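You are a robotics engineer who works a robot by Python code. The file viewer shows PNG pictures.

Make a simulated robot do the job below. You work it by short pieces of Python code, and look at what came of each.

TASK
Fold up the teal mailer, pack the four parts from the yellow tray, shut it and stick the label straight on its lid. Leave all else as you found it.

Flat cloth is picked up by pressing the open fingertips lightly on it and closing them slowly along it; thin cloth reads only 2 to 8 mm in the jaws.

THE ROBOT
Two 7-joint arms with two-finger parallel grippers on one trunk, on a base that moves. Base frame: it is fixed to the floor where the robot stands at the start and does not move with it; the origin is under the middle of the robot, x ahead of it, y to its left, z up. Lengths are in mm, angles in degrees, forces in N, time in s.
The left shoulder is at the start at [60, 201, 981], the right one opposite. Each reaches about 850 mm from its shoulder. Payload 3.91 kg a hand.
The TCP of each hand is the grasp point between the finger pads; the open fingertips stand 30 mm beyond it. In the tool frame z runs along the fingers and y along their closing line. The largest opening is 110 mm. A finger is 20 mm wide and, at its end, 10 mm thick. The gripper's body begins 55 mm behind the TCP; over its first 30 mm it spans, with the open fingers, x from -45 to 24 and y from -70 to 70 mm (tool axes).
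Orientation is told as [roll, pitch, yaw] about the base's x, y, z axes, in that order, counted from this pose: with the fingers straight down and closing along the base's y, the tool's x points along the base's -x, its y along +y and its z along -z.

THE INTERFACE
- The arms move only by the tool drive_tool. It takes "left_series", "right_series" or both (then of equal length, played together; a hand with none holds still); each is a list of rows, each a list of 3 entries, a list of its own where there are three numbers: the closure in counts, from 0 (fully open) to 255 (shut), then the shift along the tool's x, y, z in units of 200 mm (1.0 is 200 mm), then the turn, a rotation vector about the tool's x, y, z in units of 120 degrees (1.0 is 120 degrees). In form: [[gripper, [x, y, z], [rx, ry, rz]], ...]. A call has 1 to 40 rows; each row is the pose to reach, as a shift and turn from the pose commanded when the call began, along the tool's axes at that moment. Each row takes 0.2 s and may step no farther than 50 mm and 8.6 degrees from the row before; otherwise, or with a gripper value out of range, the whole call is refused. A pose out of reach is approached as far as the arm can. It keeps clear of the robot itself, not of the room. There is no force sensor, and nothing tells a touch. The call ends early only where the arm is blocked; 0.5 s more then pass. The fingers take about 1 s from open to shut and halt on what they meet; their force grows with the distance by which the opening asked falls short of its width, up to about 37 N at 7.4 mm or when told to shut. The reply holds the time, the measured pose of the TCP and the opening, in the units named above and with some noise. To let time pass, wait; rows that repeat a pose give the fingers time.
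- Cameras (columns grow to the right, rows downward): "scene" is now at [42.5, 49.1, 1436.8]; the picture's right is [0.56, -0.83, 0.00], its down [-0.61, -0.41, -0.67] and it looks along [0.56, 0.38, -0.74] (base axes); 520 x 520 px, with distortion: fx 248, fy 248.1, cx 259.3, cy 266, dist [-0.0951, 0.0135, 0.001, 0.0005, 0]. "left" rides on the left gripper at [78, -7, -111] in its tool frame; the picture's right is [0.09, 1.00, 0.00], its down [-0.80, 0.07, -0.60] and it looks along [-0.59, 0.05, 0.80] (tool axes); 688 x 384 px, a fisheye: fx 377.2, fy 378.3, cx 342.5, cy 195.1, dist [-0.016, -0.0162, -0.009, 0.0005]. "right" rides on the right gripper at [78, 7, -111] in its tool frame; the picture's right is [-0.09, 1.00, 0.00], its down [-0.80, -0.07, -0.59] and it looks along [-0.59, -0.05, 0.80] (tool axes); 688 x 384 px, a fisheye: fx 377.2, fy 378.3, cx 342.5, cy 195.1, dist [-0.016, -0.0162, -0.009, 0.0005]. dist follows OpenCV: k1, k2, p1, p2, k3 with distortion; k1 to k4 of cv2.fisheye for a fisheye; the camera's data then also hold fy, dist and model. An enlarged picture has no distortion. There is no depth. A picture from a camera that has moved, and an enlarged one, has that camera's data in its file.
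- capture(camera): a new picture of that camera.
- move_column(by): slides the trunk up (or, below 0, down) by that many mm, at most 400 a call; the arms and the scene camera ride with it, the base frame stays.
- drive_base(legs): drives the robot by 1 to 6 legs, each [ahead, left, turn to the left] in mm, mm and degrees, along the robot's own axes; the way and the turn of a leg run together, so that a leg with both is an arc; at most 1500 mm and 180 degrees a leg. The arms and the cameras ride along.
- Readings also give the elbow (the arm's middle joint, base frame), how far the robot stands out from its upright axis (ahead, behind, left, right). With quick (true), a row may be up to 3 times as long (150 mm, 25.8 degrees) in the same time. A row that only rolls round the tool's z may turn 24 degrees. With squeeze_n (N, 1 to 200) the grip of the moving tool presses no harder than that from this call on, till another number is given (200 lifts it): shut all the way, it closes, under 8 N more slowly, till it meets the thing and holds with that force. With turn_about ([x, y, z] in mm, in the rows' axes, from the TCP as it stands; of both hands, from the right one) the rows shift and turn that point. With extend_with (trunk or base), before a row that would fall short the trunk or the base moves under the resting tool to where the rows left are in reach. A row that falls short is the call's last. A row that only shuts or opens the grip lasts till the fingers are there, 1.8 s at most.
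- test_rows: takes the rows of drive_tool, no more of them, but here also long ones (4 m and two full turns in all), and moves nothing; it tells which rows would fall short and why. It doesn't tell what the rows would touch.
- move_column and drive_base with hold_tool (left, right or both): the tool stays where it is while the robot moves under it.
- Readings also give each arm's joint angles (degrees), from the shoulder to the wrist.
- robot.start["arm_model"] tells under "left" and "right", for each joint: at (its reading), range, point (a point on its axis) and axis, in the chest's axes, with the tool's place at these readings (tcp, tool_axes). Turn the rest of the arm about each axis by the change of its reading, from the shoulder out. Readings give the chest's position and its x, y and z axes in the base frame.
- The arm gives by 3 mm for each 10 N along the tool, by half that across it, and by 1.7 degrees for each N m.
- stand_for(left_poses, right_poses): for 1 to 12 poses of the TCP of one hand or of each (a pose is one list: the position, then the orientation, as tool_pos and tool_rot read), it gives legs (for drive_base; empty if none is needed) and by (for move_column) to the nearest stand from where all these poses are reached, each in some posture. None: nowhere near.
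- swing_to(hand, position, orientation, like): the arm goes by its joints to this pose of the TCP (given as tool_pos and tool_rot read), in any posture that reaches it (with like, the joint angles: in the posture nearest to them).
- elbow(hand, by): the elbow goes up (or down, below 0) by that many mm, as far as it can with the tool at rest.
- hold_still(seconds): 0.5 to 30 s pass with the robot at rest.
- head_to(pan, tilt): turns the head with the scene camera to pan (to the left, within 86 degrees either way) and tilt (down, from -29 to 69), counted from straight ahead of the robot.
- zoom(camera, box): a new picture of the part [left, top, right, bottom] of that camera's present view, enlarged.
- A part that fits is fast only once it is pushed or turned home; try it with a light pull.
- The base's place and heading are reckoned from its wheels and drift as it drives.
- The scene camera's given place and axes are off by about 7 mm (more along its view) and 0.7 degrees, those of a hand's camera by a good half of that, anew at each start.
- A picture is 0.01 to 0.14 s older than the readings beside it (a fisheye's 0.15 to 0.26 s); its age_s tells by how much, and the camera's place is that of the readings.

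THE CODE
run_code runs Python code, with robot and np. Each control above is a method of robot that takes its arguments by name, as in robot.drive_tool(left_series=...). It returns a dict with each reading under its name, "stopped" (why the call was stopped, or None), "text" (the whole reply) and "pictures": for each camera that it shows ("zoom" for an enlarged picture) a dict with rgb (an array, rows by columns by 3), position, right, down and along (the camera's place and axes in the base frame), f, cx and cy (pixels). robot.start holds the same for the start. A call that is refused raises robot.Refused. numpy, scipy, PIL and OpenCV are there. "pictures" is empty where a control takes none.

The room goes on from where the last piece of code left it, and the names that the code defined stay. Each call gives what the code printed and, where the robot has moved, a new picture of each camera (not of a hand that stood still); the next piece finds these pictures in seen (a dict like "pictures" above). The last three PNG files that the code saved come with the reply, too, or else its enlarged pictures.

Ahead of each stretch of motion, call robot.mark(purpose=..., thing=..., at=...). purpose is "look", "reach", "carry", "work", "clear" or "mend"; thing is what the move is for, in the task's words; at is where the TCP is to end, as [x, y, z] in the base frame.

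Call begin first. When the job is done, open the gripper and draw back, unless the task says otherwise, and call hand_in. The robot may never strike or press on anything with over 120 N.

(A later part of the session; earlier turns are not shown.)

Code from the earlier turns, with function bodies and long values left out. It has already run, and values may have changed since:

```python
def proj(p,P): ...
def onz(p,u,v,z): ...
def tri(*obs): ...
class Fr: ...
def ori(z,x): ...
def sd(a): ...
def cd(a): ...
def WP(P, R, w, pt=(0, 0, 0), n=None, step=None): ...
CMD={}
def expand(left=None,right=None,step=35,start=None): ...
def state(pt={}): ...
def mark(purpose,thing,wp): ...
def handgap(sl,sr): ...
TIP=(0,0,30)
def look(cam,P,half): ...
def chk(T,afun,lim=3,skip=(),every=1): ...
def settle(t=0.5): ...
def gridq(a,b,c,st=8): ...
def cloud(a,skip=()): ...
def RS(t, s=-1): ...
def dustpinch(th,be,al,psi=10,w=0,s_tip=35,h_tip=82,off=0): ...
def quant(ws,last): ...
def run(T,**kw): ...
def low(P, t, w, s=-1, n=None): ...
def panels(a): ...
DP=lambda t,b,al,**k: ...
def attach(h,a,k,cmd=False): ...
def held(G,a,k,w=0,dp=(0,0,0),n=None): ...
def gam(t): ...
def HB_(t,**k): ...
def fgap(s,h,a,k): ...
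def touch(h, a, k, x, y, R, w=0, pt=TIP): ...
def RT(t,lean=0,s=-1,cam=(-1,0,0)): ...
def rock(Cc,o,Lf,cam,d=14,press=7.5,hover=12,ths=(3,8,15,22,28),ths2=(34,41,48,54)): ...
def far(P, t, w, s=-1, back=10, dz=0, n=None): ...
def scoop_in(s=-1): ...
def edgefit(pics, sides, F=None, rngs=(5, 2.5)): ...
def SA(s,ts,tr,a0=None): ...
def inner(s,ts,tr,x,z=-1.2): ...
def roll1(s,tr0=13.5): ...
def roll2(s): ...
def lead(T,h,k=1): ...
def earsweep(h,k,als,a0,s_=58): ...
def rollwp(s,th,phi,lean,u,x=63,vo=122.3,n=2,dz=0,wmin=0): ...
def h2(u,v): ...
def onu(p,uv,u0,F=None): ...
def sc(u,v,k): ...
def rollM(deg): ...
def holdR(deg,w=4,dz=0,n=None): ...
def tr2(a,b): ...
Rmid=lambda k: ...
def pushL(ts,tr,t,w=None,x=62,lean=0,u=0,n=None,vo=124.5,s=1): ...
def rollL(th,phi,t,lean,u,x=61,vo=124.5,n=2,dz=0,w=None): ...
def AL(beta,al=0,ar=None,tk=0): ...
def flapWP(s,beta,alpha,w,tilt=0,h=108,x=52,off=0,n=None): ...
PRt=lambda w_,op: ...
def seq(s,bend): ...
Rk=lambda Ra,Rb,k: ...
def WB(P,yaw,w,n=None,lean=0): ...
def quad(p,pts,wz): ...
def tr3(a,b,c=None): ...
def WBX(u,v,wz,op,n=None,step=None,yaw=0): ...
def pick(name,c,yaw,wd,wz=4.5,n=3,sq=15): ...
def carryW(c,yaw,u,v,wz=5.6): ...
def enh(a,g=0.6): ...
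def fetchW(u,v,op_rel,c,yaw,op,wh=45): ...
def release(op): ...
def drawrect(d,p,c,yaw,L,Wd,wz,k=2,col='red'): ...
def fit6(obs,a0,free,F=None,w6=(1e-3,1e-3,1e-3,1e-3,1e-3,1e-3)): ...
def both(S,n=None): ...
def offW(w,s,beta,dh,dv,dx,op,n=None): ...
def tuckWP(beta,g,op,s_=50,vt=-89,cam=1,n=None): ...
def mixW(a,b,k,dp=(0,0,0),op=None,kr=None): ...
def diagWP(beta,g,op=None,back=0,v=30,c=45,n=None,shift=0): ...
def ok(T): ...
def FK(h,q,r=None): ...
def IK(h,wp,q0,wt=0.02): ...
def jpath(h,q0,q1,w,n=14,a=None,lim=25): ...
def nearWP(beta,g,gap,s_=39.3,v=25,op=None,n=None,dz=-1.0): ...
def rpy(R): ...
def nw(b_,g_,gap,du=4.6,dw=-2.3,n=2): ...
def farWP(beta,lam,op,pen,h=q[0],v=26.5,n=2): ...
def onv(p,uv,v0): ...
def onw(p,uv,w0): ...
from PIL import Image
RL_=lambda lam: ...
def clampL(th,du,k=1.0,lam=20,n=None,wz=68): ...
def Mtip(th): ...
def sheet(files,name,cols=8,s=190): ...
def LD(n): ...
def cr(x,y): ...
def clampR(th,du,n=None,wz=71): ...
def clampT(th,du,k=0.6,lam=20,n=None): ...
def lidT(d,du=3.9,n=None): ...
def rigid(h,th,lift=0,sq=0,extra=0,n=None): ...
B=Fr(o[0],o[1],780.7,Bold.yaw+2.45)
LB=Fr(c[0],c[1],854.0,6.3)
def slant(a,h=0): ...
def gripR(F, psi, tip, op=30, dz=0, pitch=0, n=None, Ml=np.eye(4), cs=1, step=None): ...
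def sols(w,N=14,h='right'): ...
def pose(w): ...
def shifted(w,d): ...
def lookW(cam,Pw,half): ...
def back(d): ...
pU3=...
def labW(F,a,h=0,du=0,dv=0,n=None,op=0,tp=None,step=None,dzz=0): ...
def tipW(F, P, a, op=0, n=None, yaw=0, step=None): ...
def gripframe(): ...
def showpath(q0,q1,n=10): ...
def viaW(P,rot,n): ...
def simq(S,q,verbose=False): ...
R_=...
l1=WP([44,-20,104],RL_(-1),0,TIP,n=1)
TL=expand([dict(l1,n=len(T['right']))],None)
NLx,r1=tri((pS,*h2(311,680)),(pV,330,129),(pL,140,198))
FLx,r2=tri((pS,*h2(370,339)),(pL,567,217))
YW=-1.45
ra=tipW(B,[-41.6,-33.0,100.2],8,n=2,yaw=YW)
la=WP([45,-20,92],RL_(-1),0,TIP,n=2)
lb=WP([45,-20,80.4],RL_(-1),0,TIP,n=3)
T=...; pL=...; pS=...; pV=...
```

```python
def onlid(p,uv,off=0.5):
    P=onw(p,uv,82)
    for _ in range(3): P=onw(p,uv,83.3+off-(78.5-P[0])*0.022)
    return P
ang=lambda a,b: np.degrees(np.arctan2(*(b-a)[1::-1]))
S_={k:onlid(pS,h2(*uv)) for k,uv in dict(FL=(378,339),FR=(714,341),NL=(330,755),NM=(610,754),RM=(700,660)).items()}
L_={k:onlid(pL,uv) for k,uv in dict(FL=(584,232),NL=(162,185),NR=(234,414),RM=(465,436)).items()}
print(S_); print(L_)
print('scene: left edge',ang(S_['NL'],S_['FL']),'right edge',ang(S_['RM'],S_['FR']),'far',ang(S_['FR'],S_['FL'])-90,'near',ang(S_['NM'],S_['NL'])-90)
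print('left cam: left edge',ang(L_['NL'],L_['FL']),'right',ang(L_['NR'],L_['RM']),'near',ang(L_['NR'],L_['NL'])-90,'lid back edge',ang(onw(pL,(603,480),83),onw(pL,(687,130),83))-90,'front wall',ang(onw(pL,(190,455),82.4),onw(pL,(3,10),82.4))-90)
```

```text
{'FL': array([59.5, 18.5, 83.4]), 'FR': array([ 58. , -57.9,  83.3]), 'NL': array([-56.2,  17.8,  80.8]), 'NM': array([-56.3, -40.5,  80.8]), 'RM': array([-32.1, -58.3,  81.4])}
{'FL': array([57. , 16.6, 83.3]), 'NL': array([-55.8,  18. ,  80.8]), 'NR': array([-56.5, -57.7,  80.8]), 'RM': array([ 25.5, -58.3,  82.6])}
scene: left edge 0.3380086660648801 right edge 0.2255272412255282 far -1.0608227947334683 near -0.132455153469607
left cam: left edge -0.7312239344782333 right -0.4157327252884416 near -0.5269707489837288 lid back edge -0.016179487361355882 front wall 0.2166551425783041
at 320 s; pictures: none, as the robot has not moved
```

```python
def holdR(wz,n,P=(-56,-83),psi=50,pit=22):
    R=ori([cd(psi)*cd(pit),sd(psi)*cd(pit),-sd(pit)],[-sd(psi),cd(psi),0]); return WP([P[0],P[1],wz],R,8,(0,-14,30),n=n)
def strokeL(u,v,dw=0,n=None,step=22): return WP([u,v,80.6-0.022*(45-u)+dw],RL_(-1.2),0,TIP,n=n,step=step)
print(holdR(80,1)['R'][:,1])
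T1=expand(None,[holdR(88,3),holdR(76.8,2)])
T2=expand([strokeL(34,-12,n=1),strokeL(-46,-11)],None)
full=expand([strokeL(-46,-29),strokeL(48,-29),strokeL(48,-48),strokeL(-46,-48),strokeL(-46,8),strokeL(48,8)],None,start={'left':T2['left'][-1]})
print('gap',min(handgap(a,T1['right'][-1]) for a in T2['left']+full['left']))
chk(T1,AL(-1.3,89,None,90),lim=2)
if ok(T1) and ok(T2):
    mark('reach','teal mailer',T1['right'][-1]); run(T1)
    mark('work','label',T2['left'][-1]); run(T2); state()
    pS0=pS; pS=look('scene',[0,-20,85],38); Image.fromarray(enh(pS['rgb'],0.9)).resize((1040,1040),Image.LANCZOS).save('a.png')
    pL=look('left',[-10,-20,85],190); Image.fromarray(enh(pL['rgb'],0.9)).save('c.png')
```

```text
[0.2 0.3 0.9]
gap (10.6, 'f-', 'f+')
right 3 [('f-', 'lid', 1.9)]
right 4 [('f-', 'f', 1.7), ('f-', 'lid', -2.7), ('F-', 'f', -0.3), ('F-', 'rR', 0.2), ('F-', 'iR', 0.2)]
test: 5 rows; every row is in reach
test: 5 rows; every row is in reach
t 323.1 stopped None chest z 981.6
  left pt [-43.  -11.4  81.6] err [ 2.6 -0.5  3. ] rot err [ 0.2 -0.7 -0.1] w 0.0 q [-40.  39. -32.  95.   0.  56. -77.]
  right pt [-56.2 -81.9  79.4] err [-0.3  1.1  2.5] rot err [ 0.  -0.3  0. ] w 7.7 q [ 36.  62.  59. 131.  11. -34.   6.]
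at 323 s; pictures: scene, right, left, a.png, c.png
```

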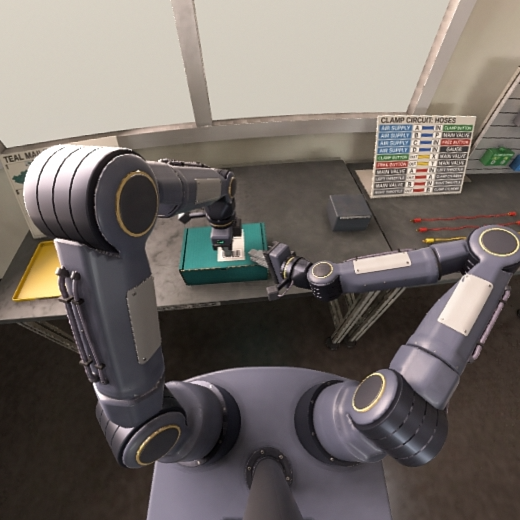

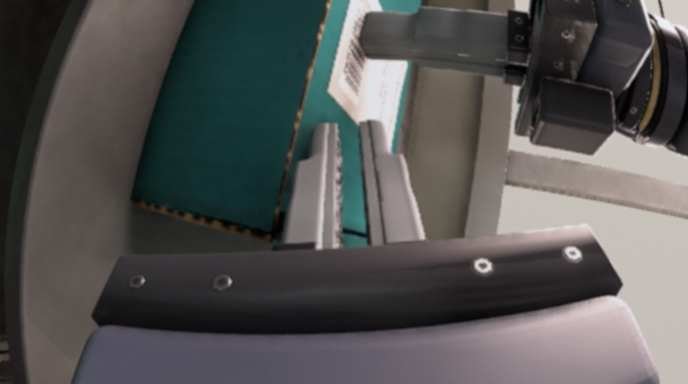

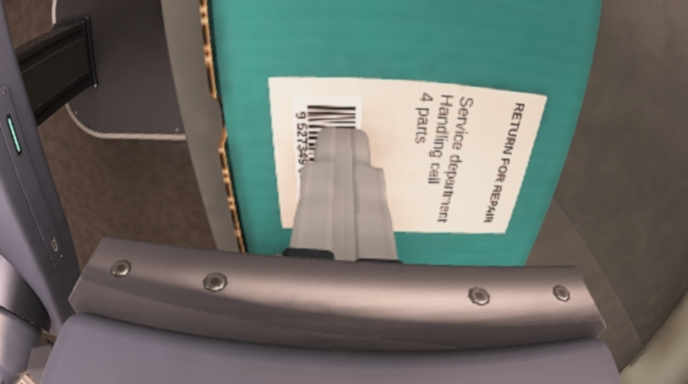

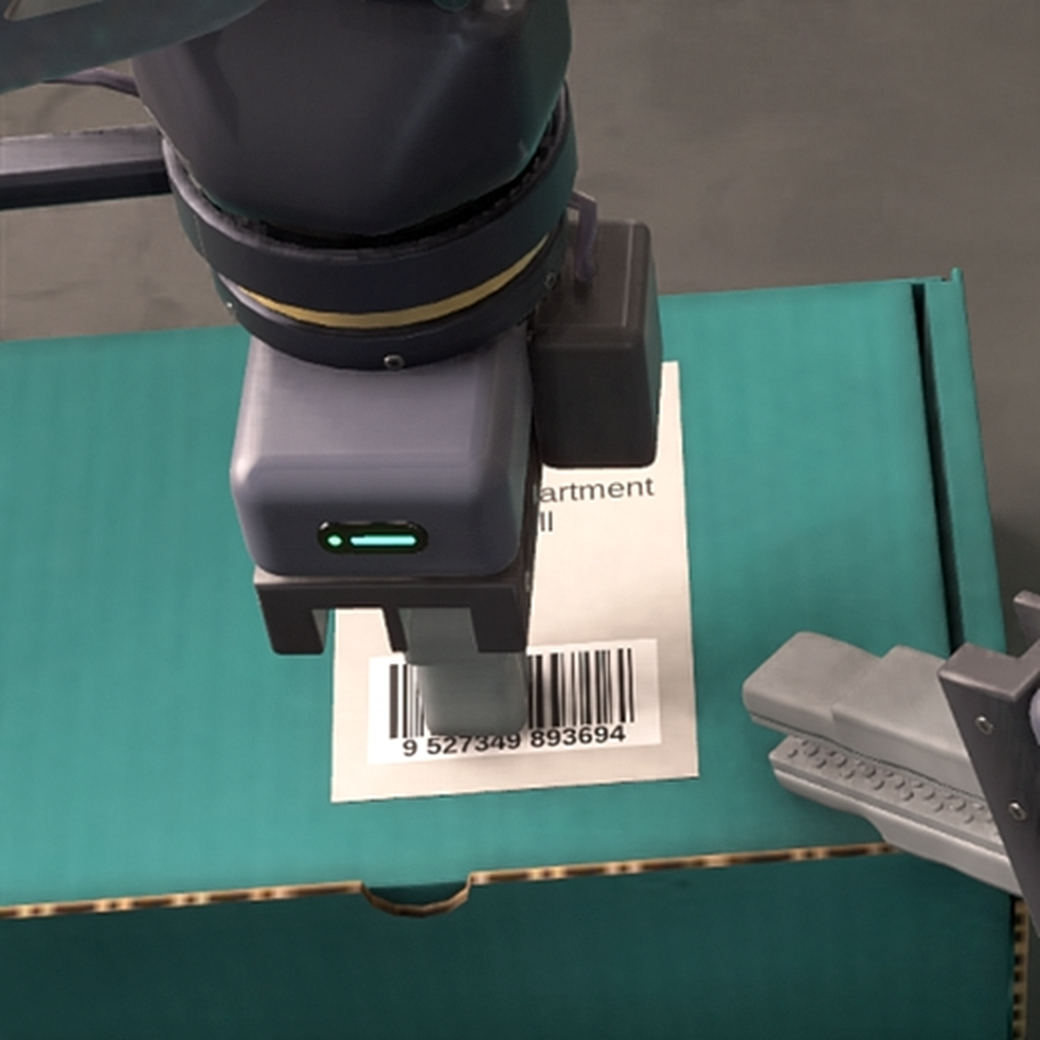

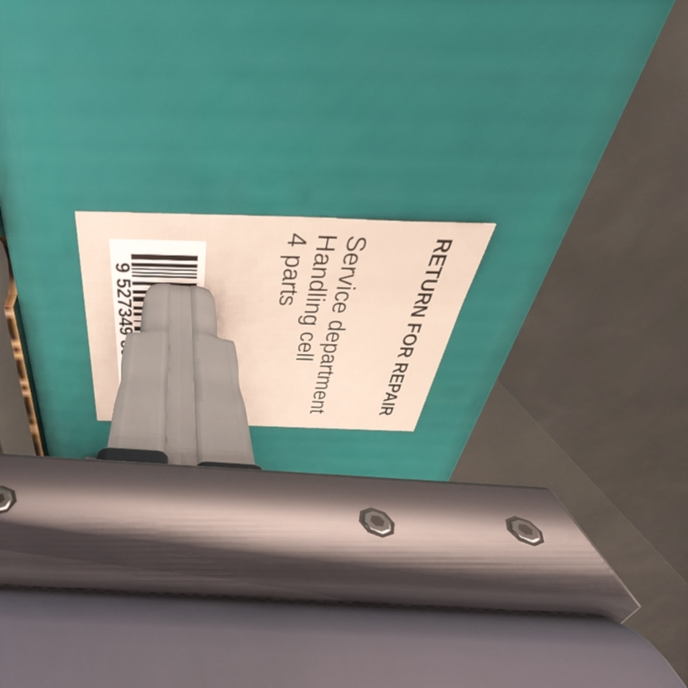

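```python
bk=[onw(pS,h2(0,343),83),onw(pS,h2(910,281),83)]; fr=[onw(pS,h2(0,906),82.4),onw(pS,h2(885,844),82.4)]; nt=[onw(pS,h2(362,881),82.4),onw(pS,h2(471,873),82.4)]
yaw=(ang(bk[1],bk[0])+ang(fr[1],fr[0]))/2-90; print(bk,fr,nt,yaw)
c=(nt[0]+nt[1])/2+77.9*np.array([cd(yaw),sd(yaw),0]); print(c)
o=B.w([c[0],c[1],0]); B=Fr(o[0],o[1],780.7,B.yaw+yaw); print(B.o,B.yaw)
S_={k:onlid(pS,h2(*uv)) for k,uv in dict(FR=(678,362),NL=(332,802),NR=(698,776)).items()}
L_={k:onlid(pL,uv) for k,uv in dict(FL=(495,224),NL=(76,211),NR=(97,420),FR=(414,431)).items()}
print(S_,L_)
print('scene right',ang(S_['NR'],S_['FR']),'near',ang(S_['NR'],S_['NL'])-90,'| left cam',ang(L_['NL'],L_['FL']),ang(L_['NR'],L_['FR']),ang(L_['NR'],L_['NL'])-90,ang(L_['FR'],L_['FL'])-90,'back edge',ang(onw(pL,(448,481),83),onw(pL,(674,0),83))-90)
state()
```

```text
[array([ 60., 105.,  83.]), array([  77.1, -102.2,   83. ])] [array([-94.5,  80.3,  82.4]), array([-80.3, -97.9,  82.4])] [array([-88.8,   7.7,  82.4]), array([-87. , -14.2,  82.4])] 4.637865688706825
[-10.3   3.   82.4]
[498.7 479.  780.7] 8.423565952445102
{'FR': array([ 57.9, -58. ,  83.3]), 'NL': array([-56.4,  17.8,  80.8]), 'NR': array([-56.4, -57.7,  80.8])} {'FL': array([51.8, 16.7, 83.2]), 'NL': array([-62.3,  18.2,  80.7]), 'NR': array([-63.2, -57.5,  80.7]), 'FR': array([ 50.9, -58.7,  83.2])}
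scene right -0.1141079445668448 near 0.021844760342958125 | left cam -0.7548666423323931 -0.5800242865285976 -0.6426485386128462 -0.6948747605046464 back edge -0.2517774186887607
t 323.1 stopped None chest z 981.6
  left pt [-33.8 -11.7  81.6] err [ 2.6 -0.7  3. ] rot err [ 0.1 -0.7 -0.1] w 0.0 q [-40.  39. -32.  95.   0.  56. -77.]
  right pt [-52.6 -80.9  79.4] err [-0.2  1.1  2.5] rot err [ 0.  -0.3  0. ] w 7.7 q [ 36.  62.  59. 131.  11. -34.   6.]
at 323 s; pictures: none, as the robot has not moved
```

```python
RLc=B.R.T@CMD['left']['R']
def strokeL(u,v,dw=1.1,n=None,step=24): return WP([u,v,80.6-0.022*(45-u)+dw],RLc,0,TIP,n=n,step=step)
rh=dict(CMD['right'],p=CMD['right']['p']-[0,0,2.4],n=1)
L=[strokeL(-36,-11.3,n=1),strokeL(-47,-12),strokeL(-47,-29),strokeL(49,-29),strokeL(49,-48),strokeL(-47,-48),strokeL(-47,8),strokeL(49,8),strokeL(49,-11)]
T=expand(L,[rh]); print('gap',min(handgap(a,b) for a,b in zip(T['left'],T['right'])))
if ok(T):
    mark('work','label',T['left'][-1]); run(T); state()
    pS=look('scene',[0,-20,85],38); Image.fromarray(enh(pS['rgb'],0.9)).resize((1040,1040),Image.LANCZOS).save('a.png')
```

```text
gap (10.3, 'f-', 'f+')
test: 23 rows; every row is in reach
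t 328.1 stopped None chest z 980.3
  left pt [49.8 -9.8 82.2] err [0.8 1.  0.4] rot err [ 0.4  0.1 -0.1] w 0.0 q [-30.  49. -29.  73.   2.  66. -81.]
  right pt [-50.5 -79.3  78. ] err [1.6 2.8 3.3] rot err [ 0.2 -0.8 -0.5] w 7.3 q [ 36.  62.  59. 131.  10. -35.   5.]
at 328 s; pictures: scene, right, left, a.png
```

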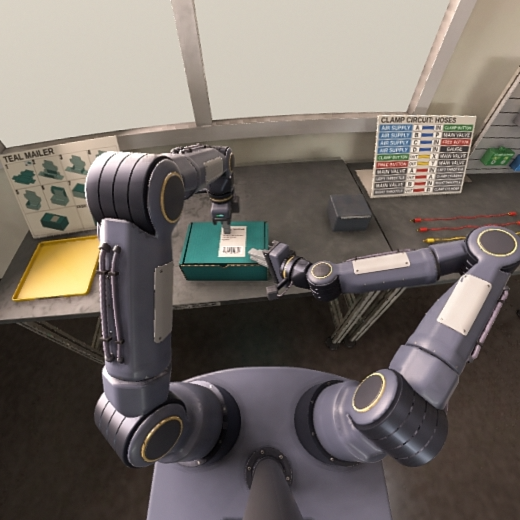

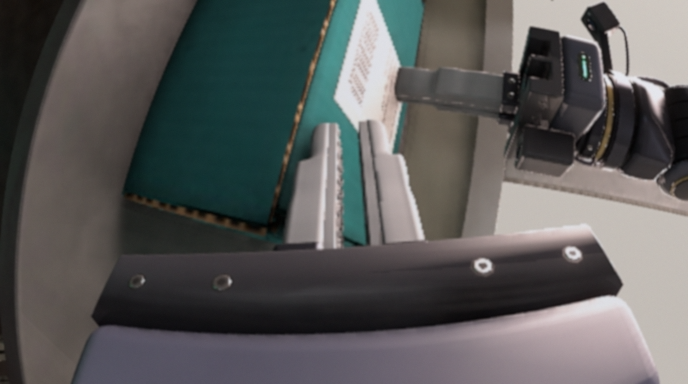

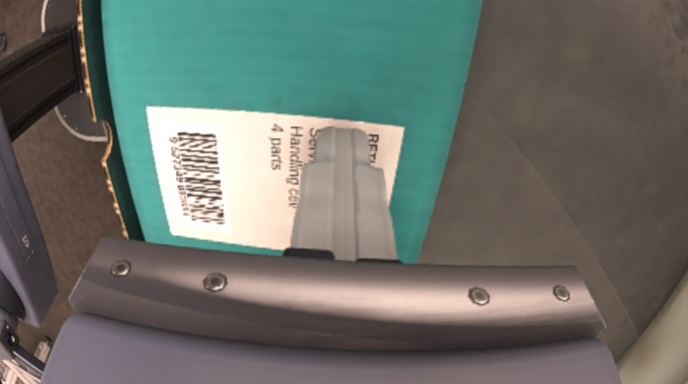

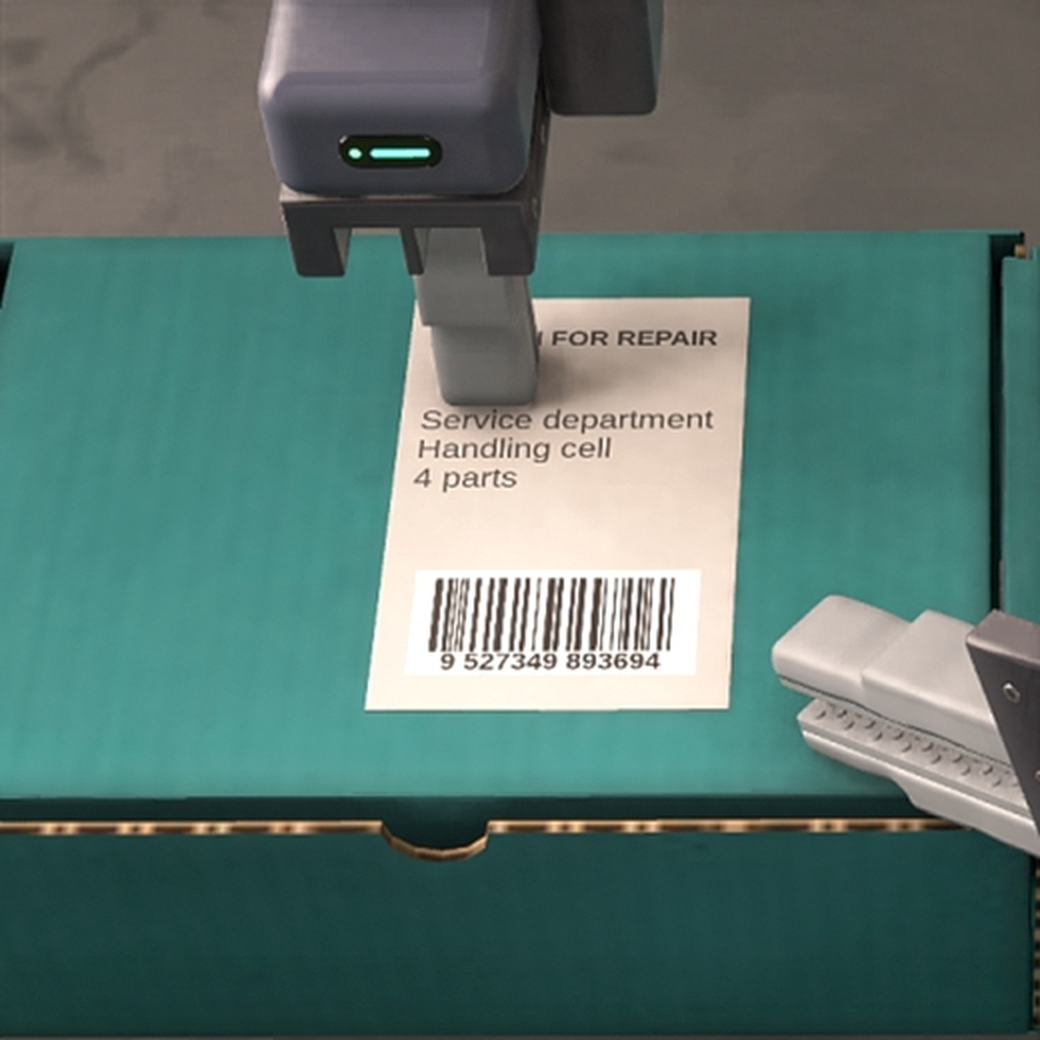

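```python
ps=[look('scene',P,16) for P in ([85,118,84],[85,-118,84],[-75,115,80],[-75,-118,50])]
im=Image.new('RGB',(1040,1040))
for i,p in enumerate(ps): im.paste(Image.fromarray(enh(p['rgb'])),((i%2)*520,(i//2)*520))
im.save('a.png')
pV=look('right',[-70,-100,70],130); Image.fromarray(enh(pV['rgb'],0.6)).save('b.png')
pL=look('left',[-60,-20,85],190); Image.fromarray(enh(pL['rgb'],0.7)).save('c.png')
```

```text
at 328 s; pictures: a.png, b.png, c.png
```

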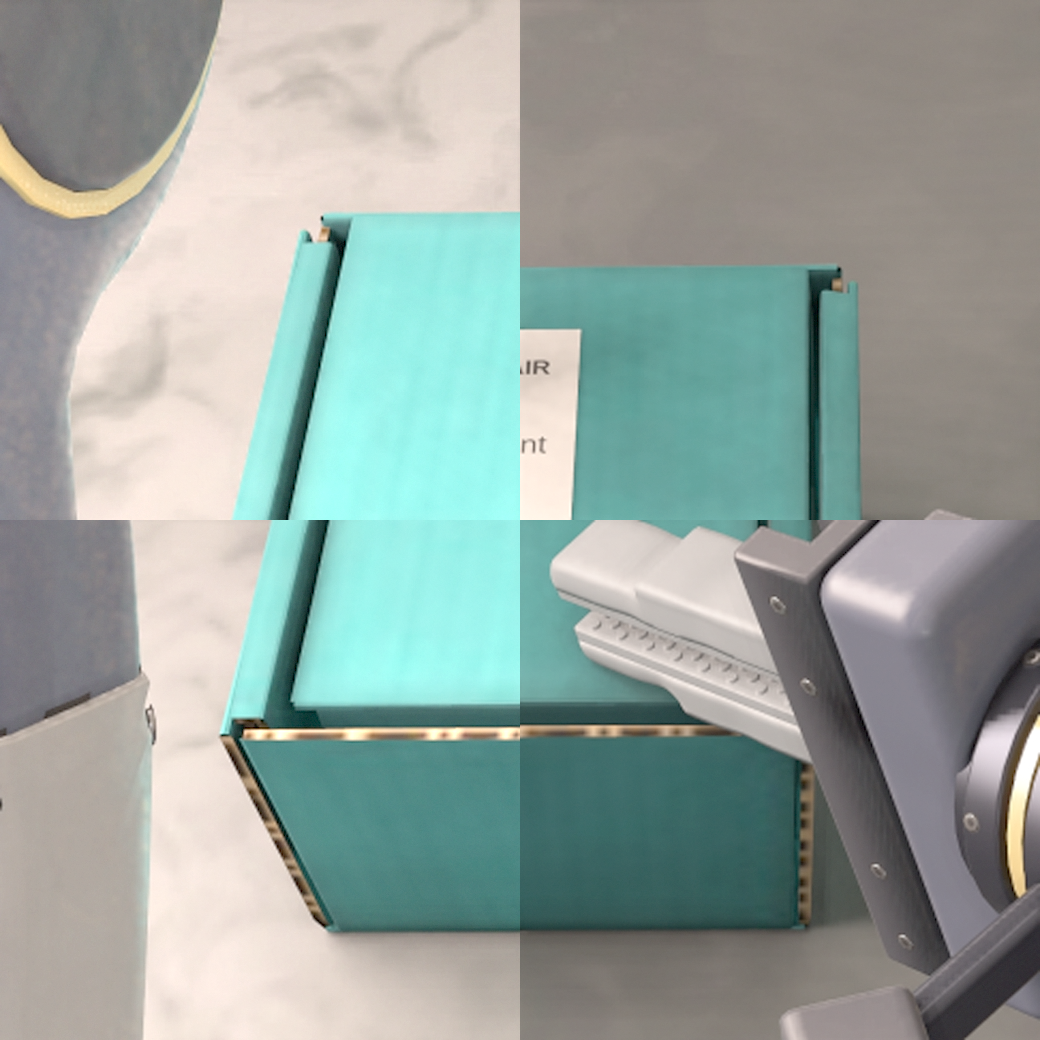

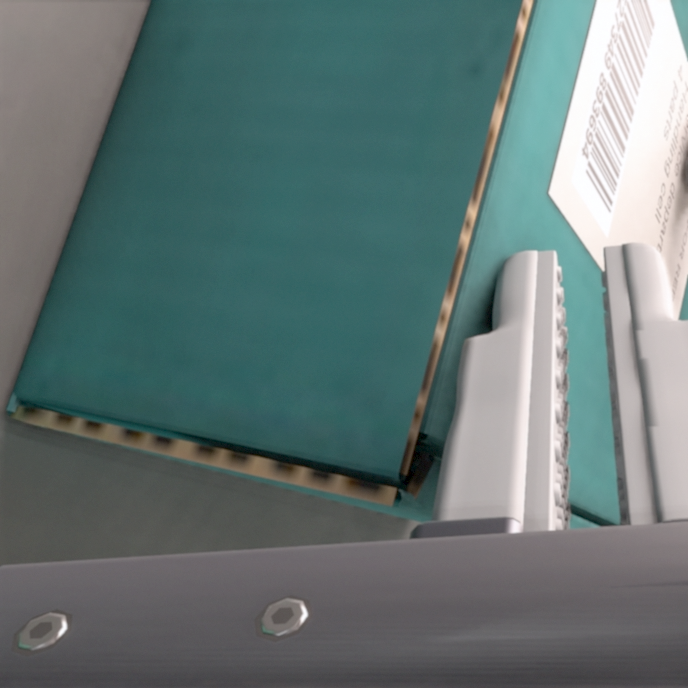

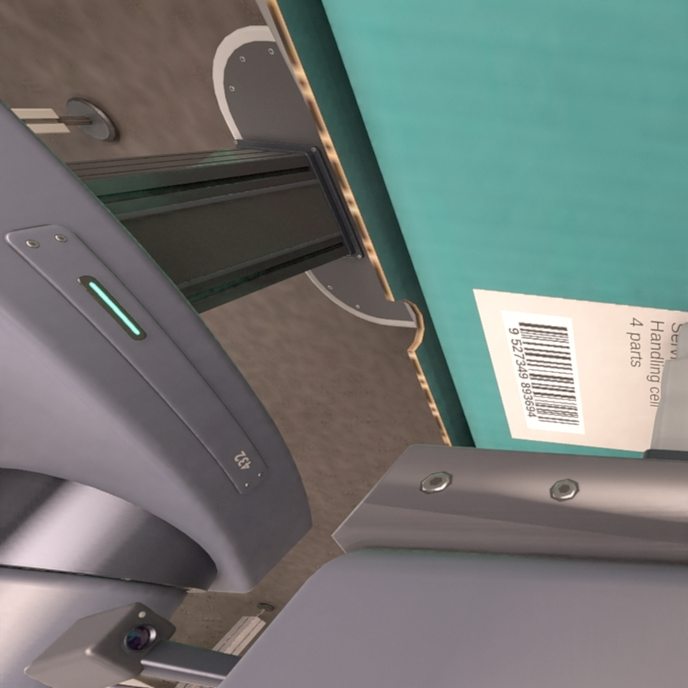

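```python
fr=[onw(pS,h2(0,822),82.4),onw(pS,h2(940,819),82.4)]; nt=[onw(pS,h2(383,821),82.4),onw(pS,h2(490,820),82.4)]
yaw=ang(fr[1],fr[0])-90; c=(nt[0]+nt[1])/2+77.9*np.array([cd(yaw),sd(yaw),0]); o=B.w([c[0],c[1],0]); B=Fr(o[0],o[1],780.7,B.yaw+yaw); print(B.o,B.yaw)
print('back edge',onw(pS,h2(20,237),83),onw(pS,h2(990,232),83),'side wall ends',onw(ps[0],(304,230),84),onw(ps[1],(856-520,283),84))
d=B.R@np.array([-1.,0,0])
l1=dict(CMD['left'],p=CMD['left']['p']-[0,0,2.0],n=1,step=None); l2=dict(l1,p=l1['p']+13*d,n=4)
r2=dict(CMD['right'],p=CMD['right']['p']+13*d,n=4,step=None)
T=expand([l1,l2],[None,r2])
if ok(T):
    mark('mend','teal mailer lid',T['left'][-1]); run(T); settle(); state()
    pS=look('scene',[0,-20,85],38); Image.fromarray(enh(pS['rgb'],0.9)).resize((1040,1040),Image.LANCZOS).save('b.png')
    ps=[look('scene',P,16) for P in ([80,118,84],[80,-118,84],[-80,115,80],[-80,-118,50])]
    im=Image.new('RGB',(1040,1040))
    for i,p in enumerate(ps): im.paste(Image.fromarray(enh(p['rgb'])),((i%2)*520,(i//2)*520))
    im.save('a.png')
```

```text
[506.3 475.2 780.7] 3.6675650773955084
back edge [ 86.9 111.9  83. ] [  86.4 -112.5   83. ] side wall ends [ 80.1 123.4  84. ] [  79.8 -123.8   84. ]
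test: 5 rows; every row is in reach
t 329.9 stopped None chest z 980.5
  left pt [29.7 -3.4 82.9] err [ 0.1 -0.8  3.1] rot err [ 0.2 -0.3 -0.1] w 0.0 q [-32.  48. -30.  77.   2.  64. -81.]
  right pt [-62.5 -79.9  76.8] err [2.9 2.  2.1] rot err [ 0.3 -0.9 -0.5] w 7.1 q [ 36.  63.  59. 133.  10. -37.   5.]
at 330 s; pictures: scene, right, left, b.png, a.png
```

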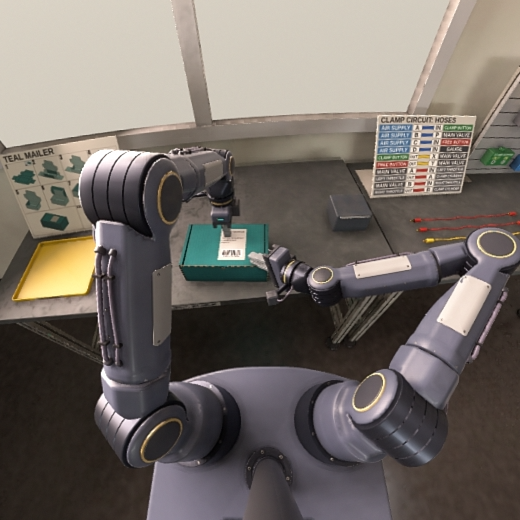

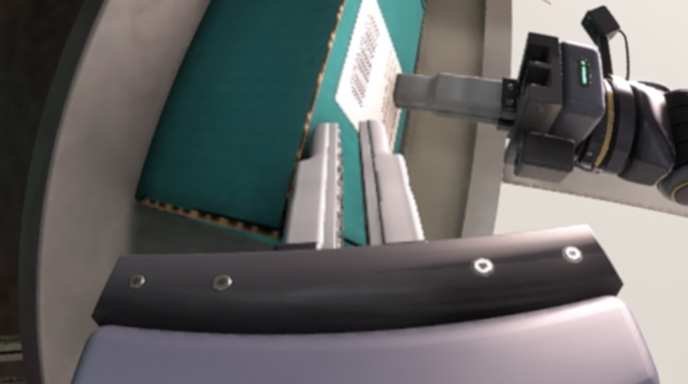

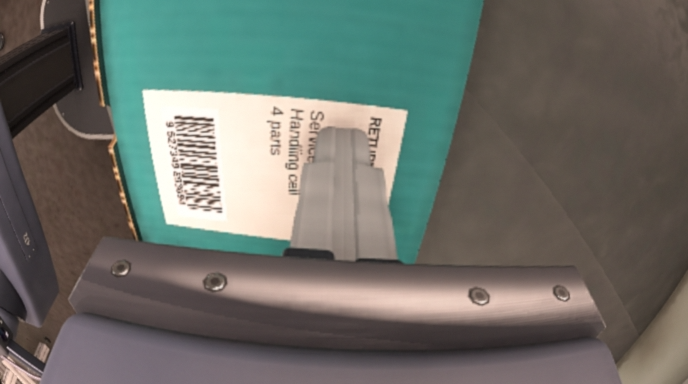

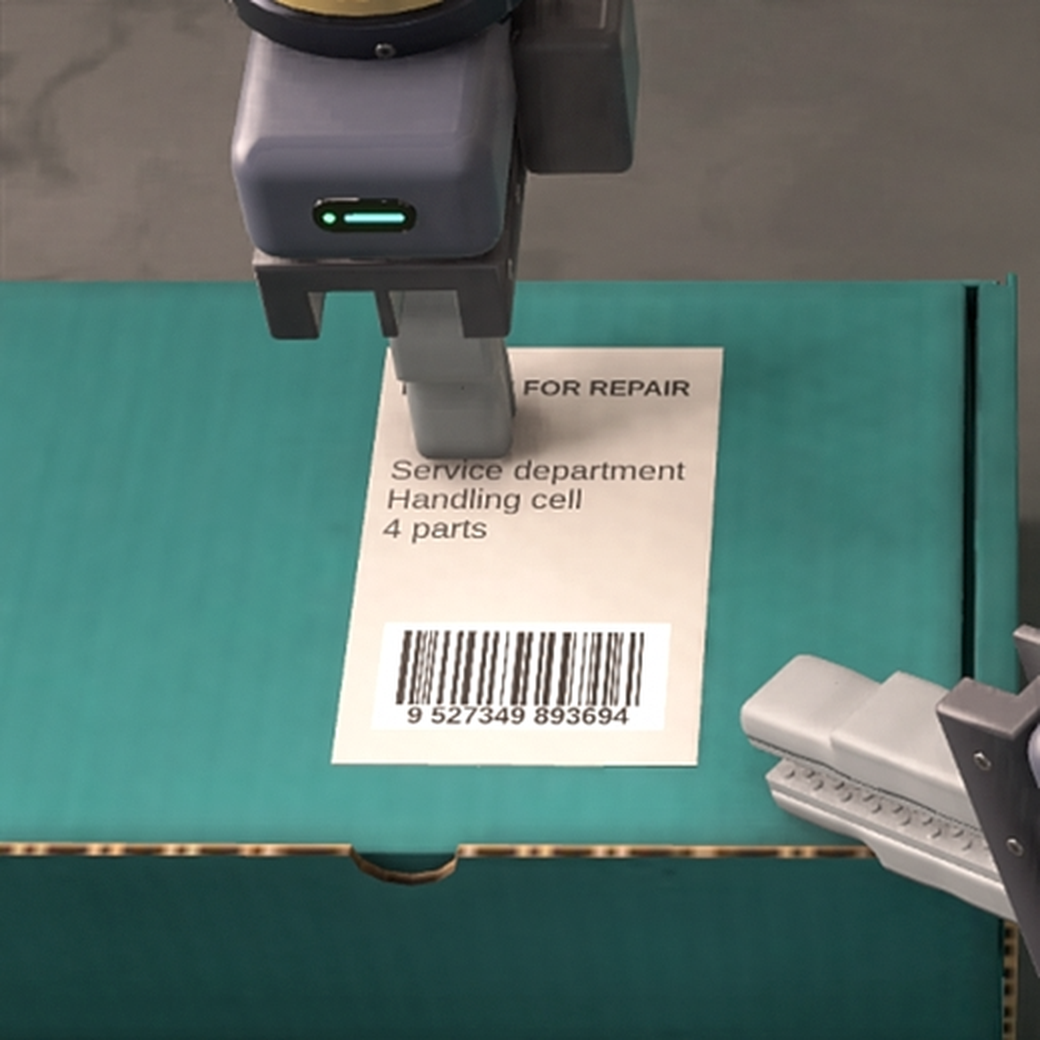

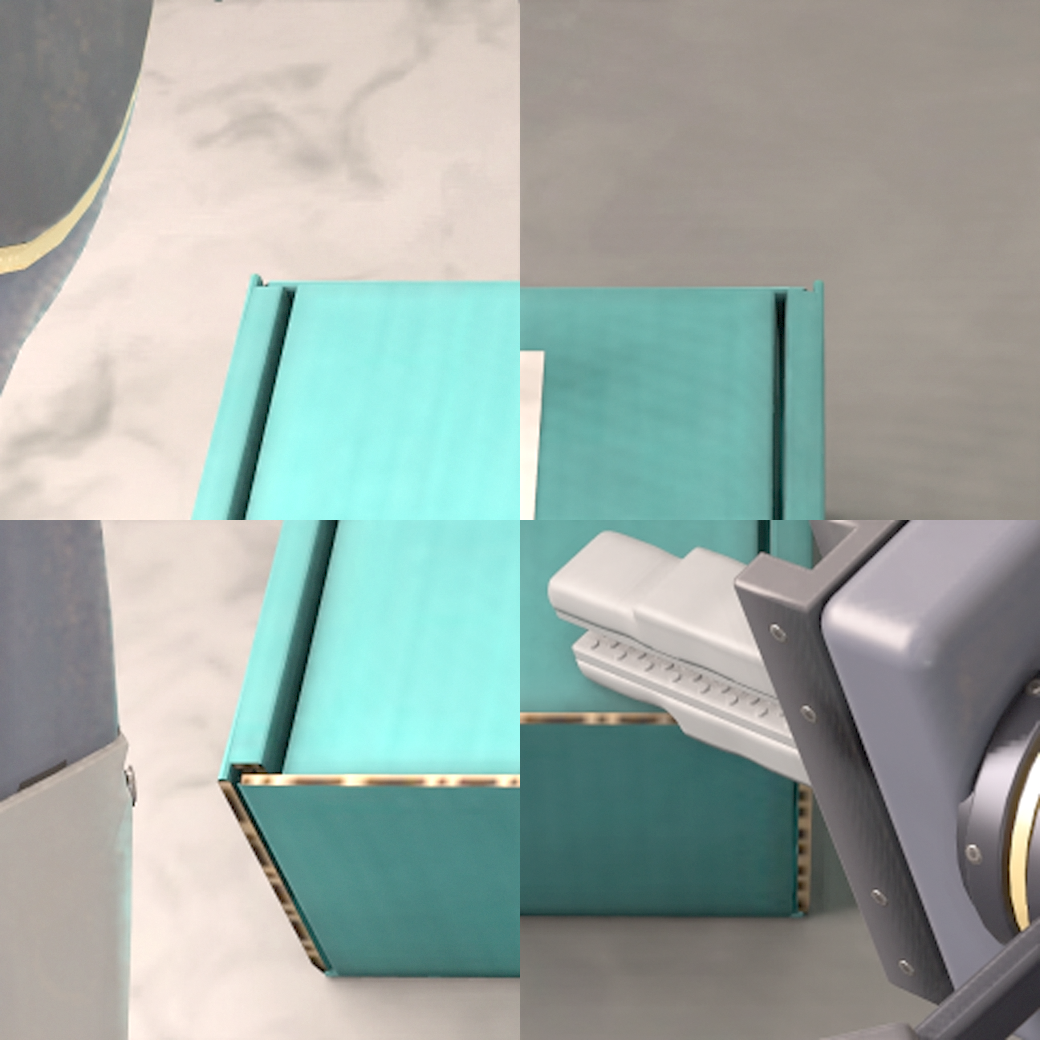

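```python
cl,cr=CMD['left'],CMD['right']
l1=dict(cl,p=cl['p']+[0,0,14],n=2,step=None); l2=WP([-20,110,235],RL_(8),90,TIP,n=6)
zr=cr['R'][:,2]
r1=dict(cr,p=cr['p']+[0,0,14],n=2,step=None); r2=dict(cr,p=cr['p']+B.R@np.array([-25,-150,85.]),w=90,n=6,step=None)
T=expand([l1,l2],[r1,r2]); chk(T,AL(-1.3,89,None,90),lim=4)
if ok(T):
    robot.mark(purpose='clear',thing='teal mailer',at=[float(a) for a in T['left'][-1]['p']]); run(T); settle(1.0); state()
    pS=look('scene',[0,0,70],52); Image.fromarray(enh(pS['rgb'],0.8)).resize((1040,1040),Image.LANCZOS).save('a.png')
    pV=look('right',[0,-40,70],130); Image.fromarray(enh(pV['rgb'],0.7)).rotate(90).save('b.png')
    pL=look('left',[0,0,82],170); Image.fromarray(enh(pL['rgb'],0.8)).save('c.png')
```

```text
right 0 [('f-', 'f', 0.4), ('f-', 'lid', 1.2), ('f-', 'tuck', 3.8)]
hand gap (85.3, 'rail', 'f+')
test: 8 rows; every row is in reach
t 333.0 stopped None chest z 981.4
  left pt [-18.7 110.1 234.4] err [ 1.3 -0.  -0.6] rot err [ 0.2 -0.1 -0.2] w 90.5 q [-37.  21. -37.  84.  -8.  72. -87.]
  right pt [ -90.1 -229.9  160.5] err [0.7 2.  1.1] rot err [ 0.1  0.1 -0.1] w 90.1 q [ 83.  39.  88. 136.  13.   3.   9.]
at 333 s; pictures: scene, right, left, a.png, b.png, c.png
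```

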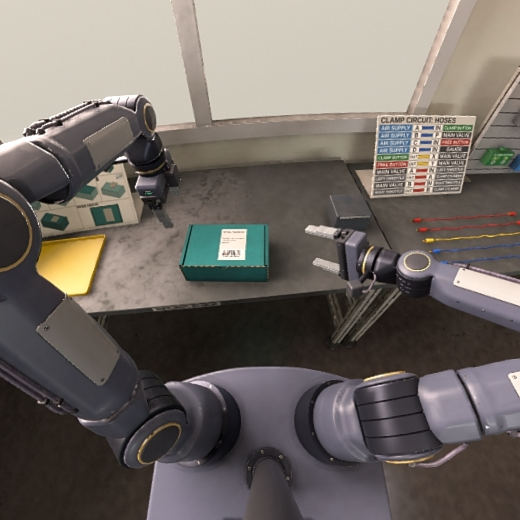

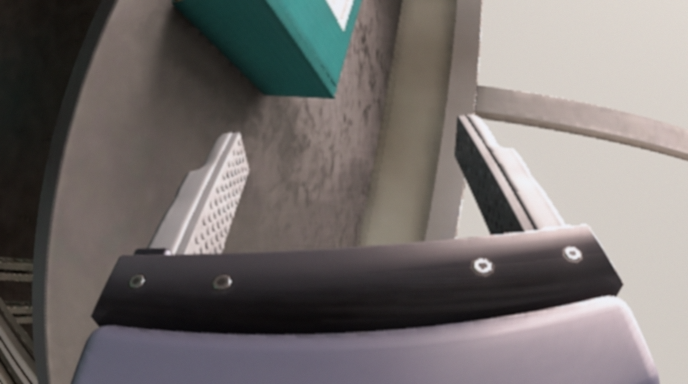

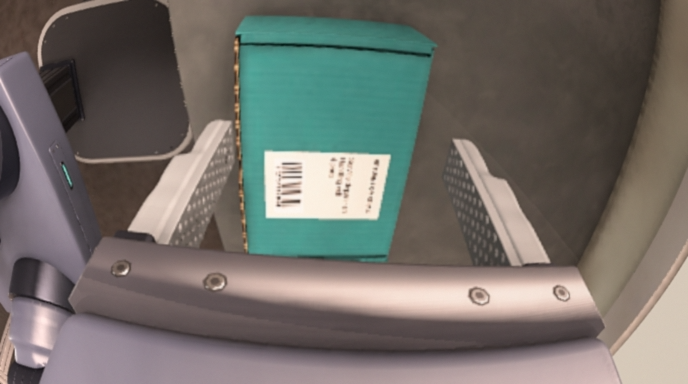

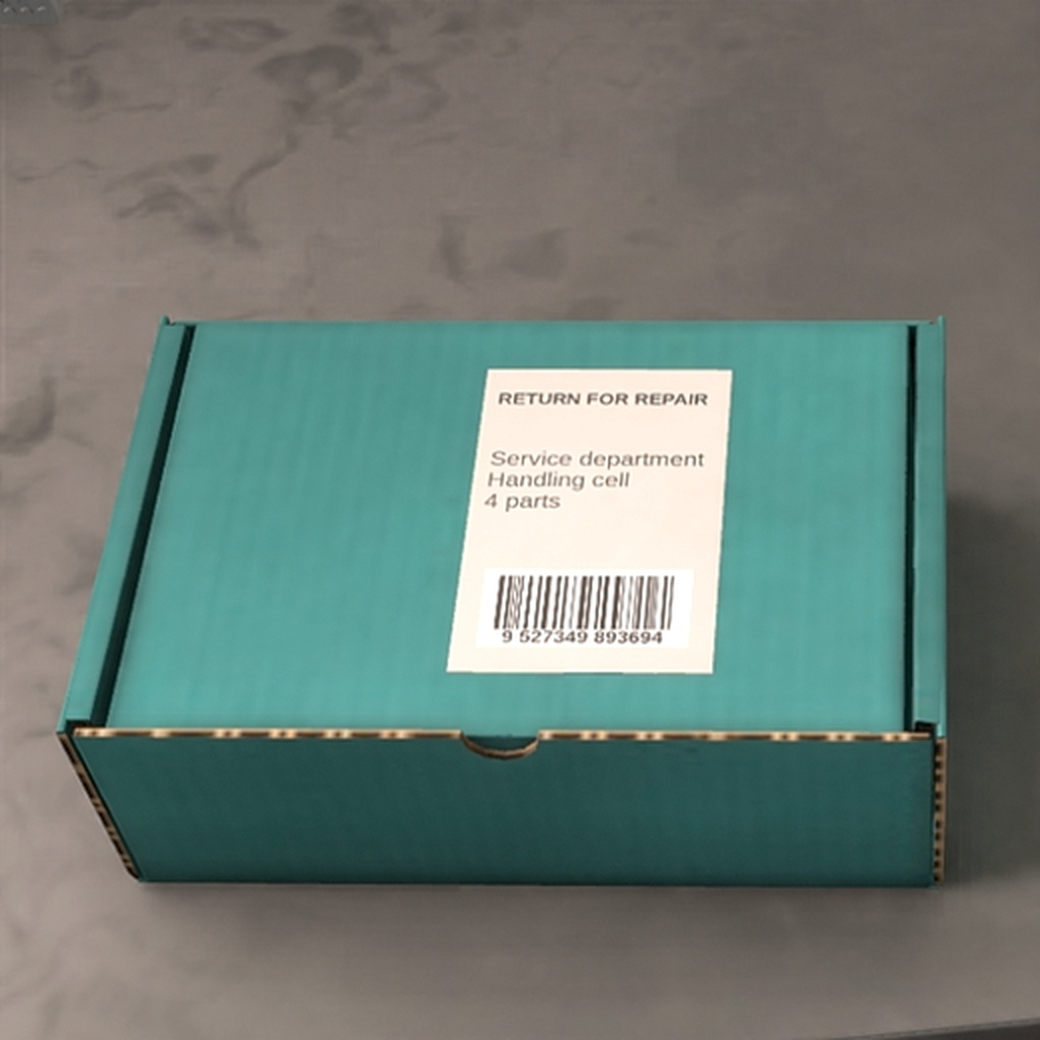

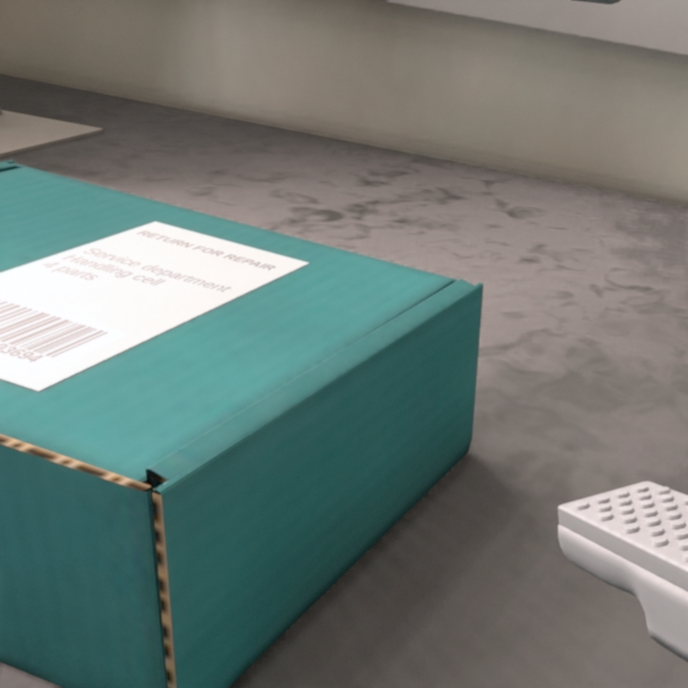

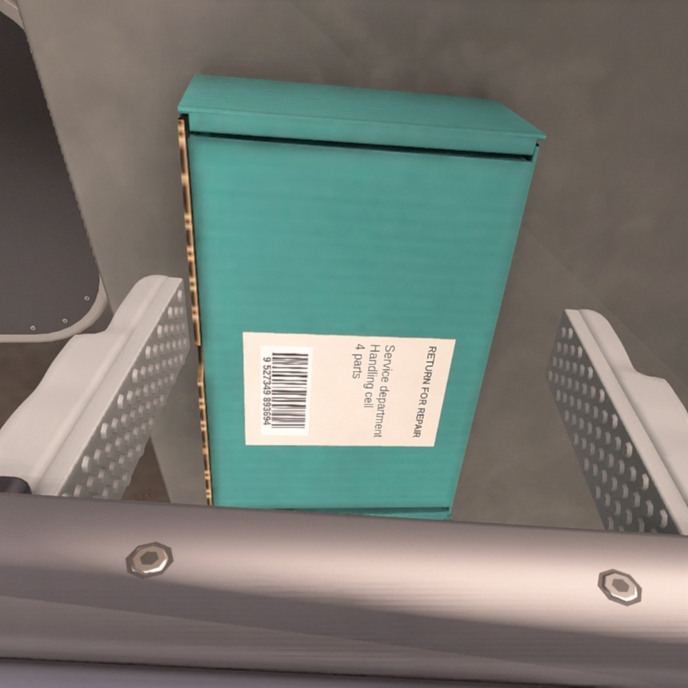

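```python
S_={k:onlid(pS,h2(*uv)) for k,uv in dict(FL=(487,369),FR=(733,370),NL=(447,671),NR=(713,673)).items()}
K={k:onw(pS,h2(*uv),w0) for k,(uv,w0) in dict(BL=((162,316),84),BR=((944,316),84),FL=((57,733),83),FR=((946,738),83)).items()}
by=(ang(K['BR'],K['BL'])+ang(K['FR'],K['FL']))/2-90
ly=np.mean([ang(S_['NL'],S_['FL']),ang(S_['NR'],S_['FR']),ang(S_['NR'],S_['NL'])-90,ang(S_['FR'],S_['FL'])-90])
print('box',K,'yaw',by); print('label yaw to box',ly-by,'centre',np.mean(list(S_.values()),0)-np.mean(list(K.values()),0))
pD2=lookW('scene',LB.w([10,0,-20]),30)
im=Image.new('RGB',(1040,520)); im.paste(Image.fromarray(pU3['rgb']),(0,0)); im.paste(Image.fromarray(pD2['rgb']),(520,0)); im.save('a.png')
for nm,uv in[('near left',(186,483)),('far left',(78,130)),('far right',(620,103))]:
    P=onz(pU3,*h2(*uv),852); print(nm,'was',P,'would be seen at',proj(pD2,P)+[520,0])
ps=[look('scene',P,14) for P in ([78,118,84],[78,-118,84],[-82,118,75],[-82,-118,75])]
im=Image.new('RGB',(1040,1040))
for i,p in enumerate(ps): im.paste(Image.fromarray(enh(p['rgb'])),((i%2)*520,(i//2)*520))
im.save('b.png')
p=robot.capture(camera='scene')['pictures']['scene']; Image.fromarray(p['rgb']).resize((1040,1040),Image.LANCZOS).save('c.png')
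```

```text
box {'BL': array([ 78.3, 122.4,  84. ]), 'BR': array([  76. , -125.3,   84. ]), 'FL': array([-81.9, 124.5,  83. ]), 'FR': array([ -84.6, -124.1,   83. ])} yaw -0.5740559516274288
label yaw to box -0.10443467404572016 centre [  0.5 -20.2  -1.5]
near left was [651.5 134.5 852. ] would be seen at [[662.2 299.9]]
far left was [757.6 146.  852. ] would be seen at [[608.  123.1]]
far right was [772.   30.8 852. ] would be seen at [[879.5 109.7]]
at 333 s; pictures: a.png, b.png, c.png
```

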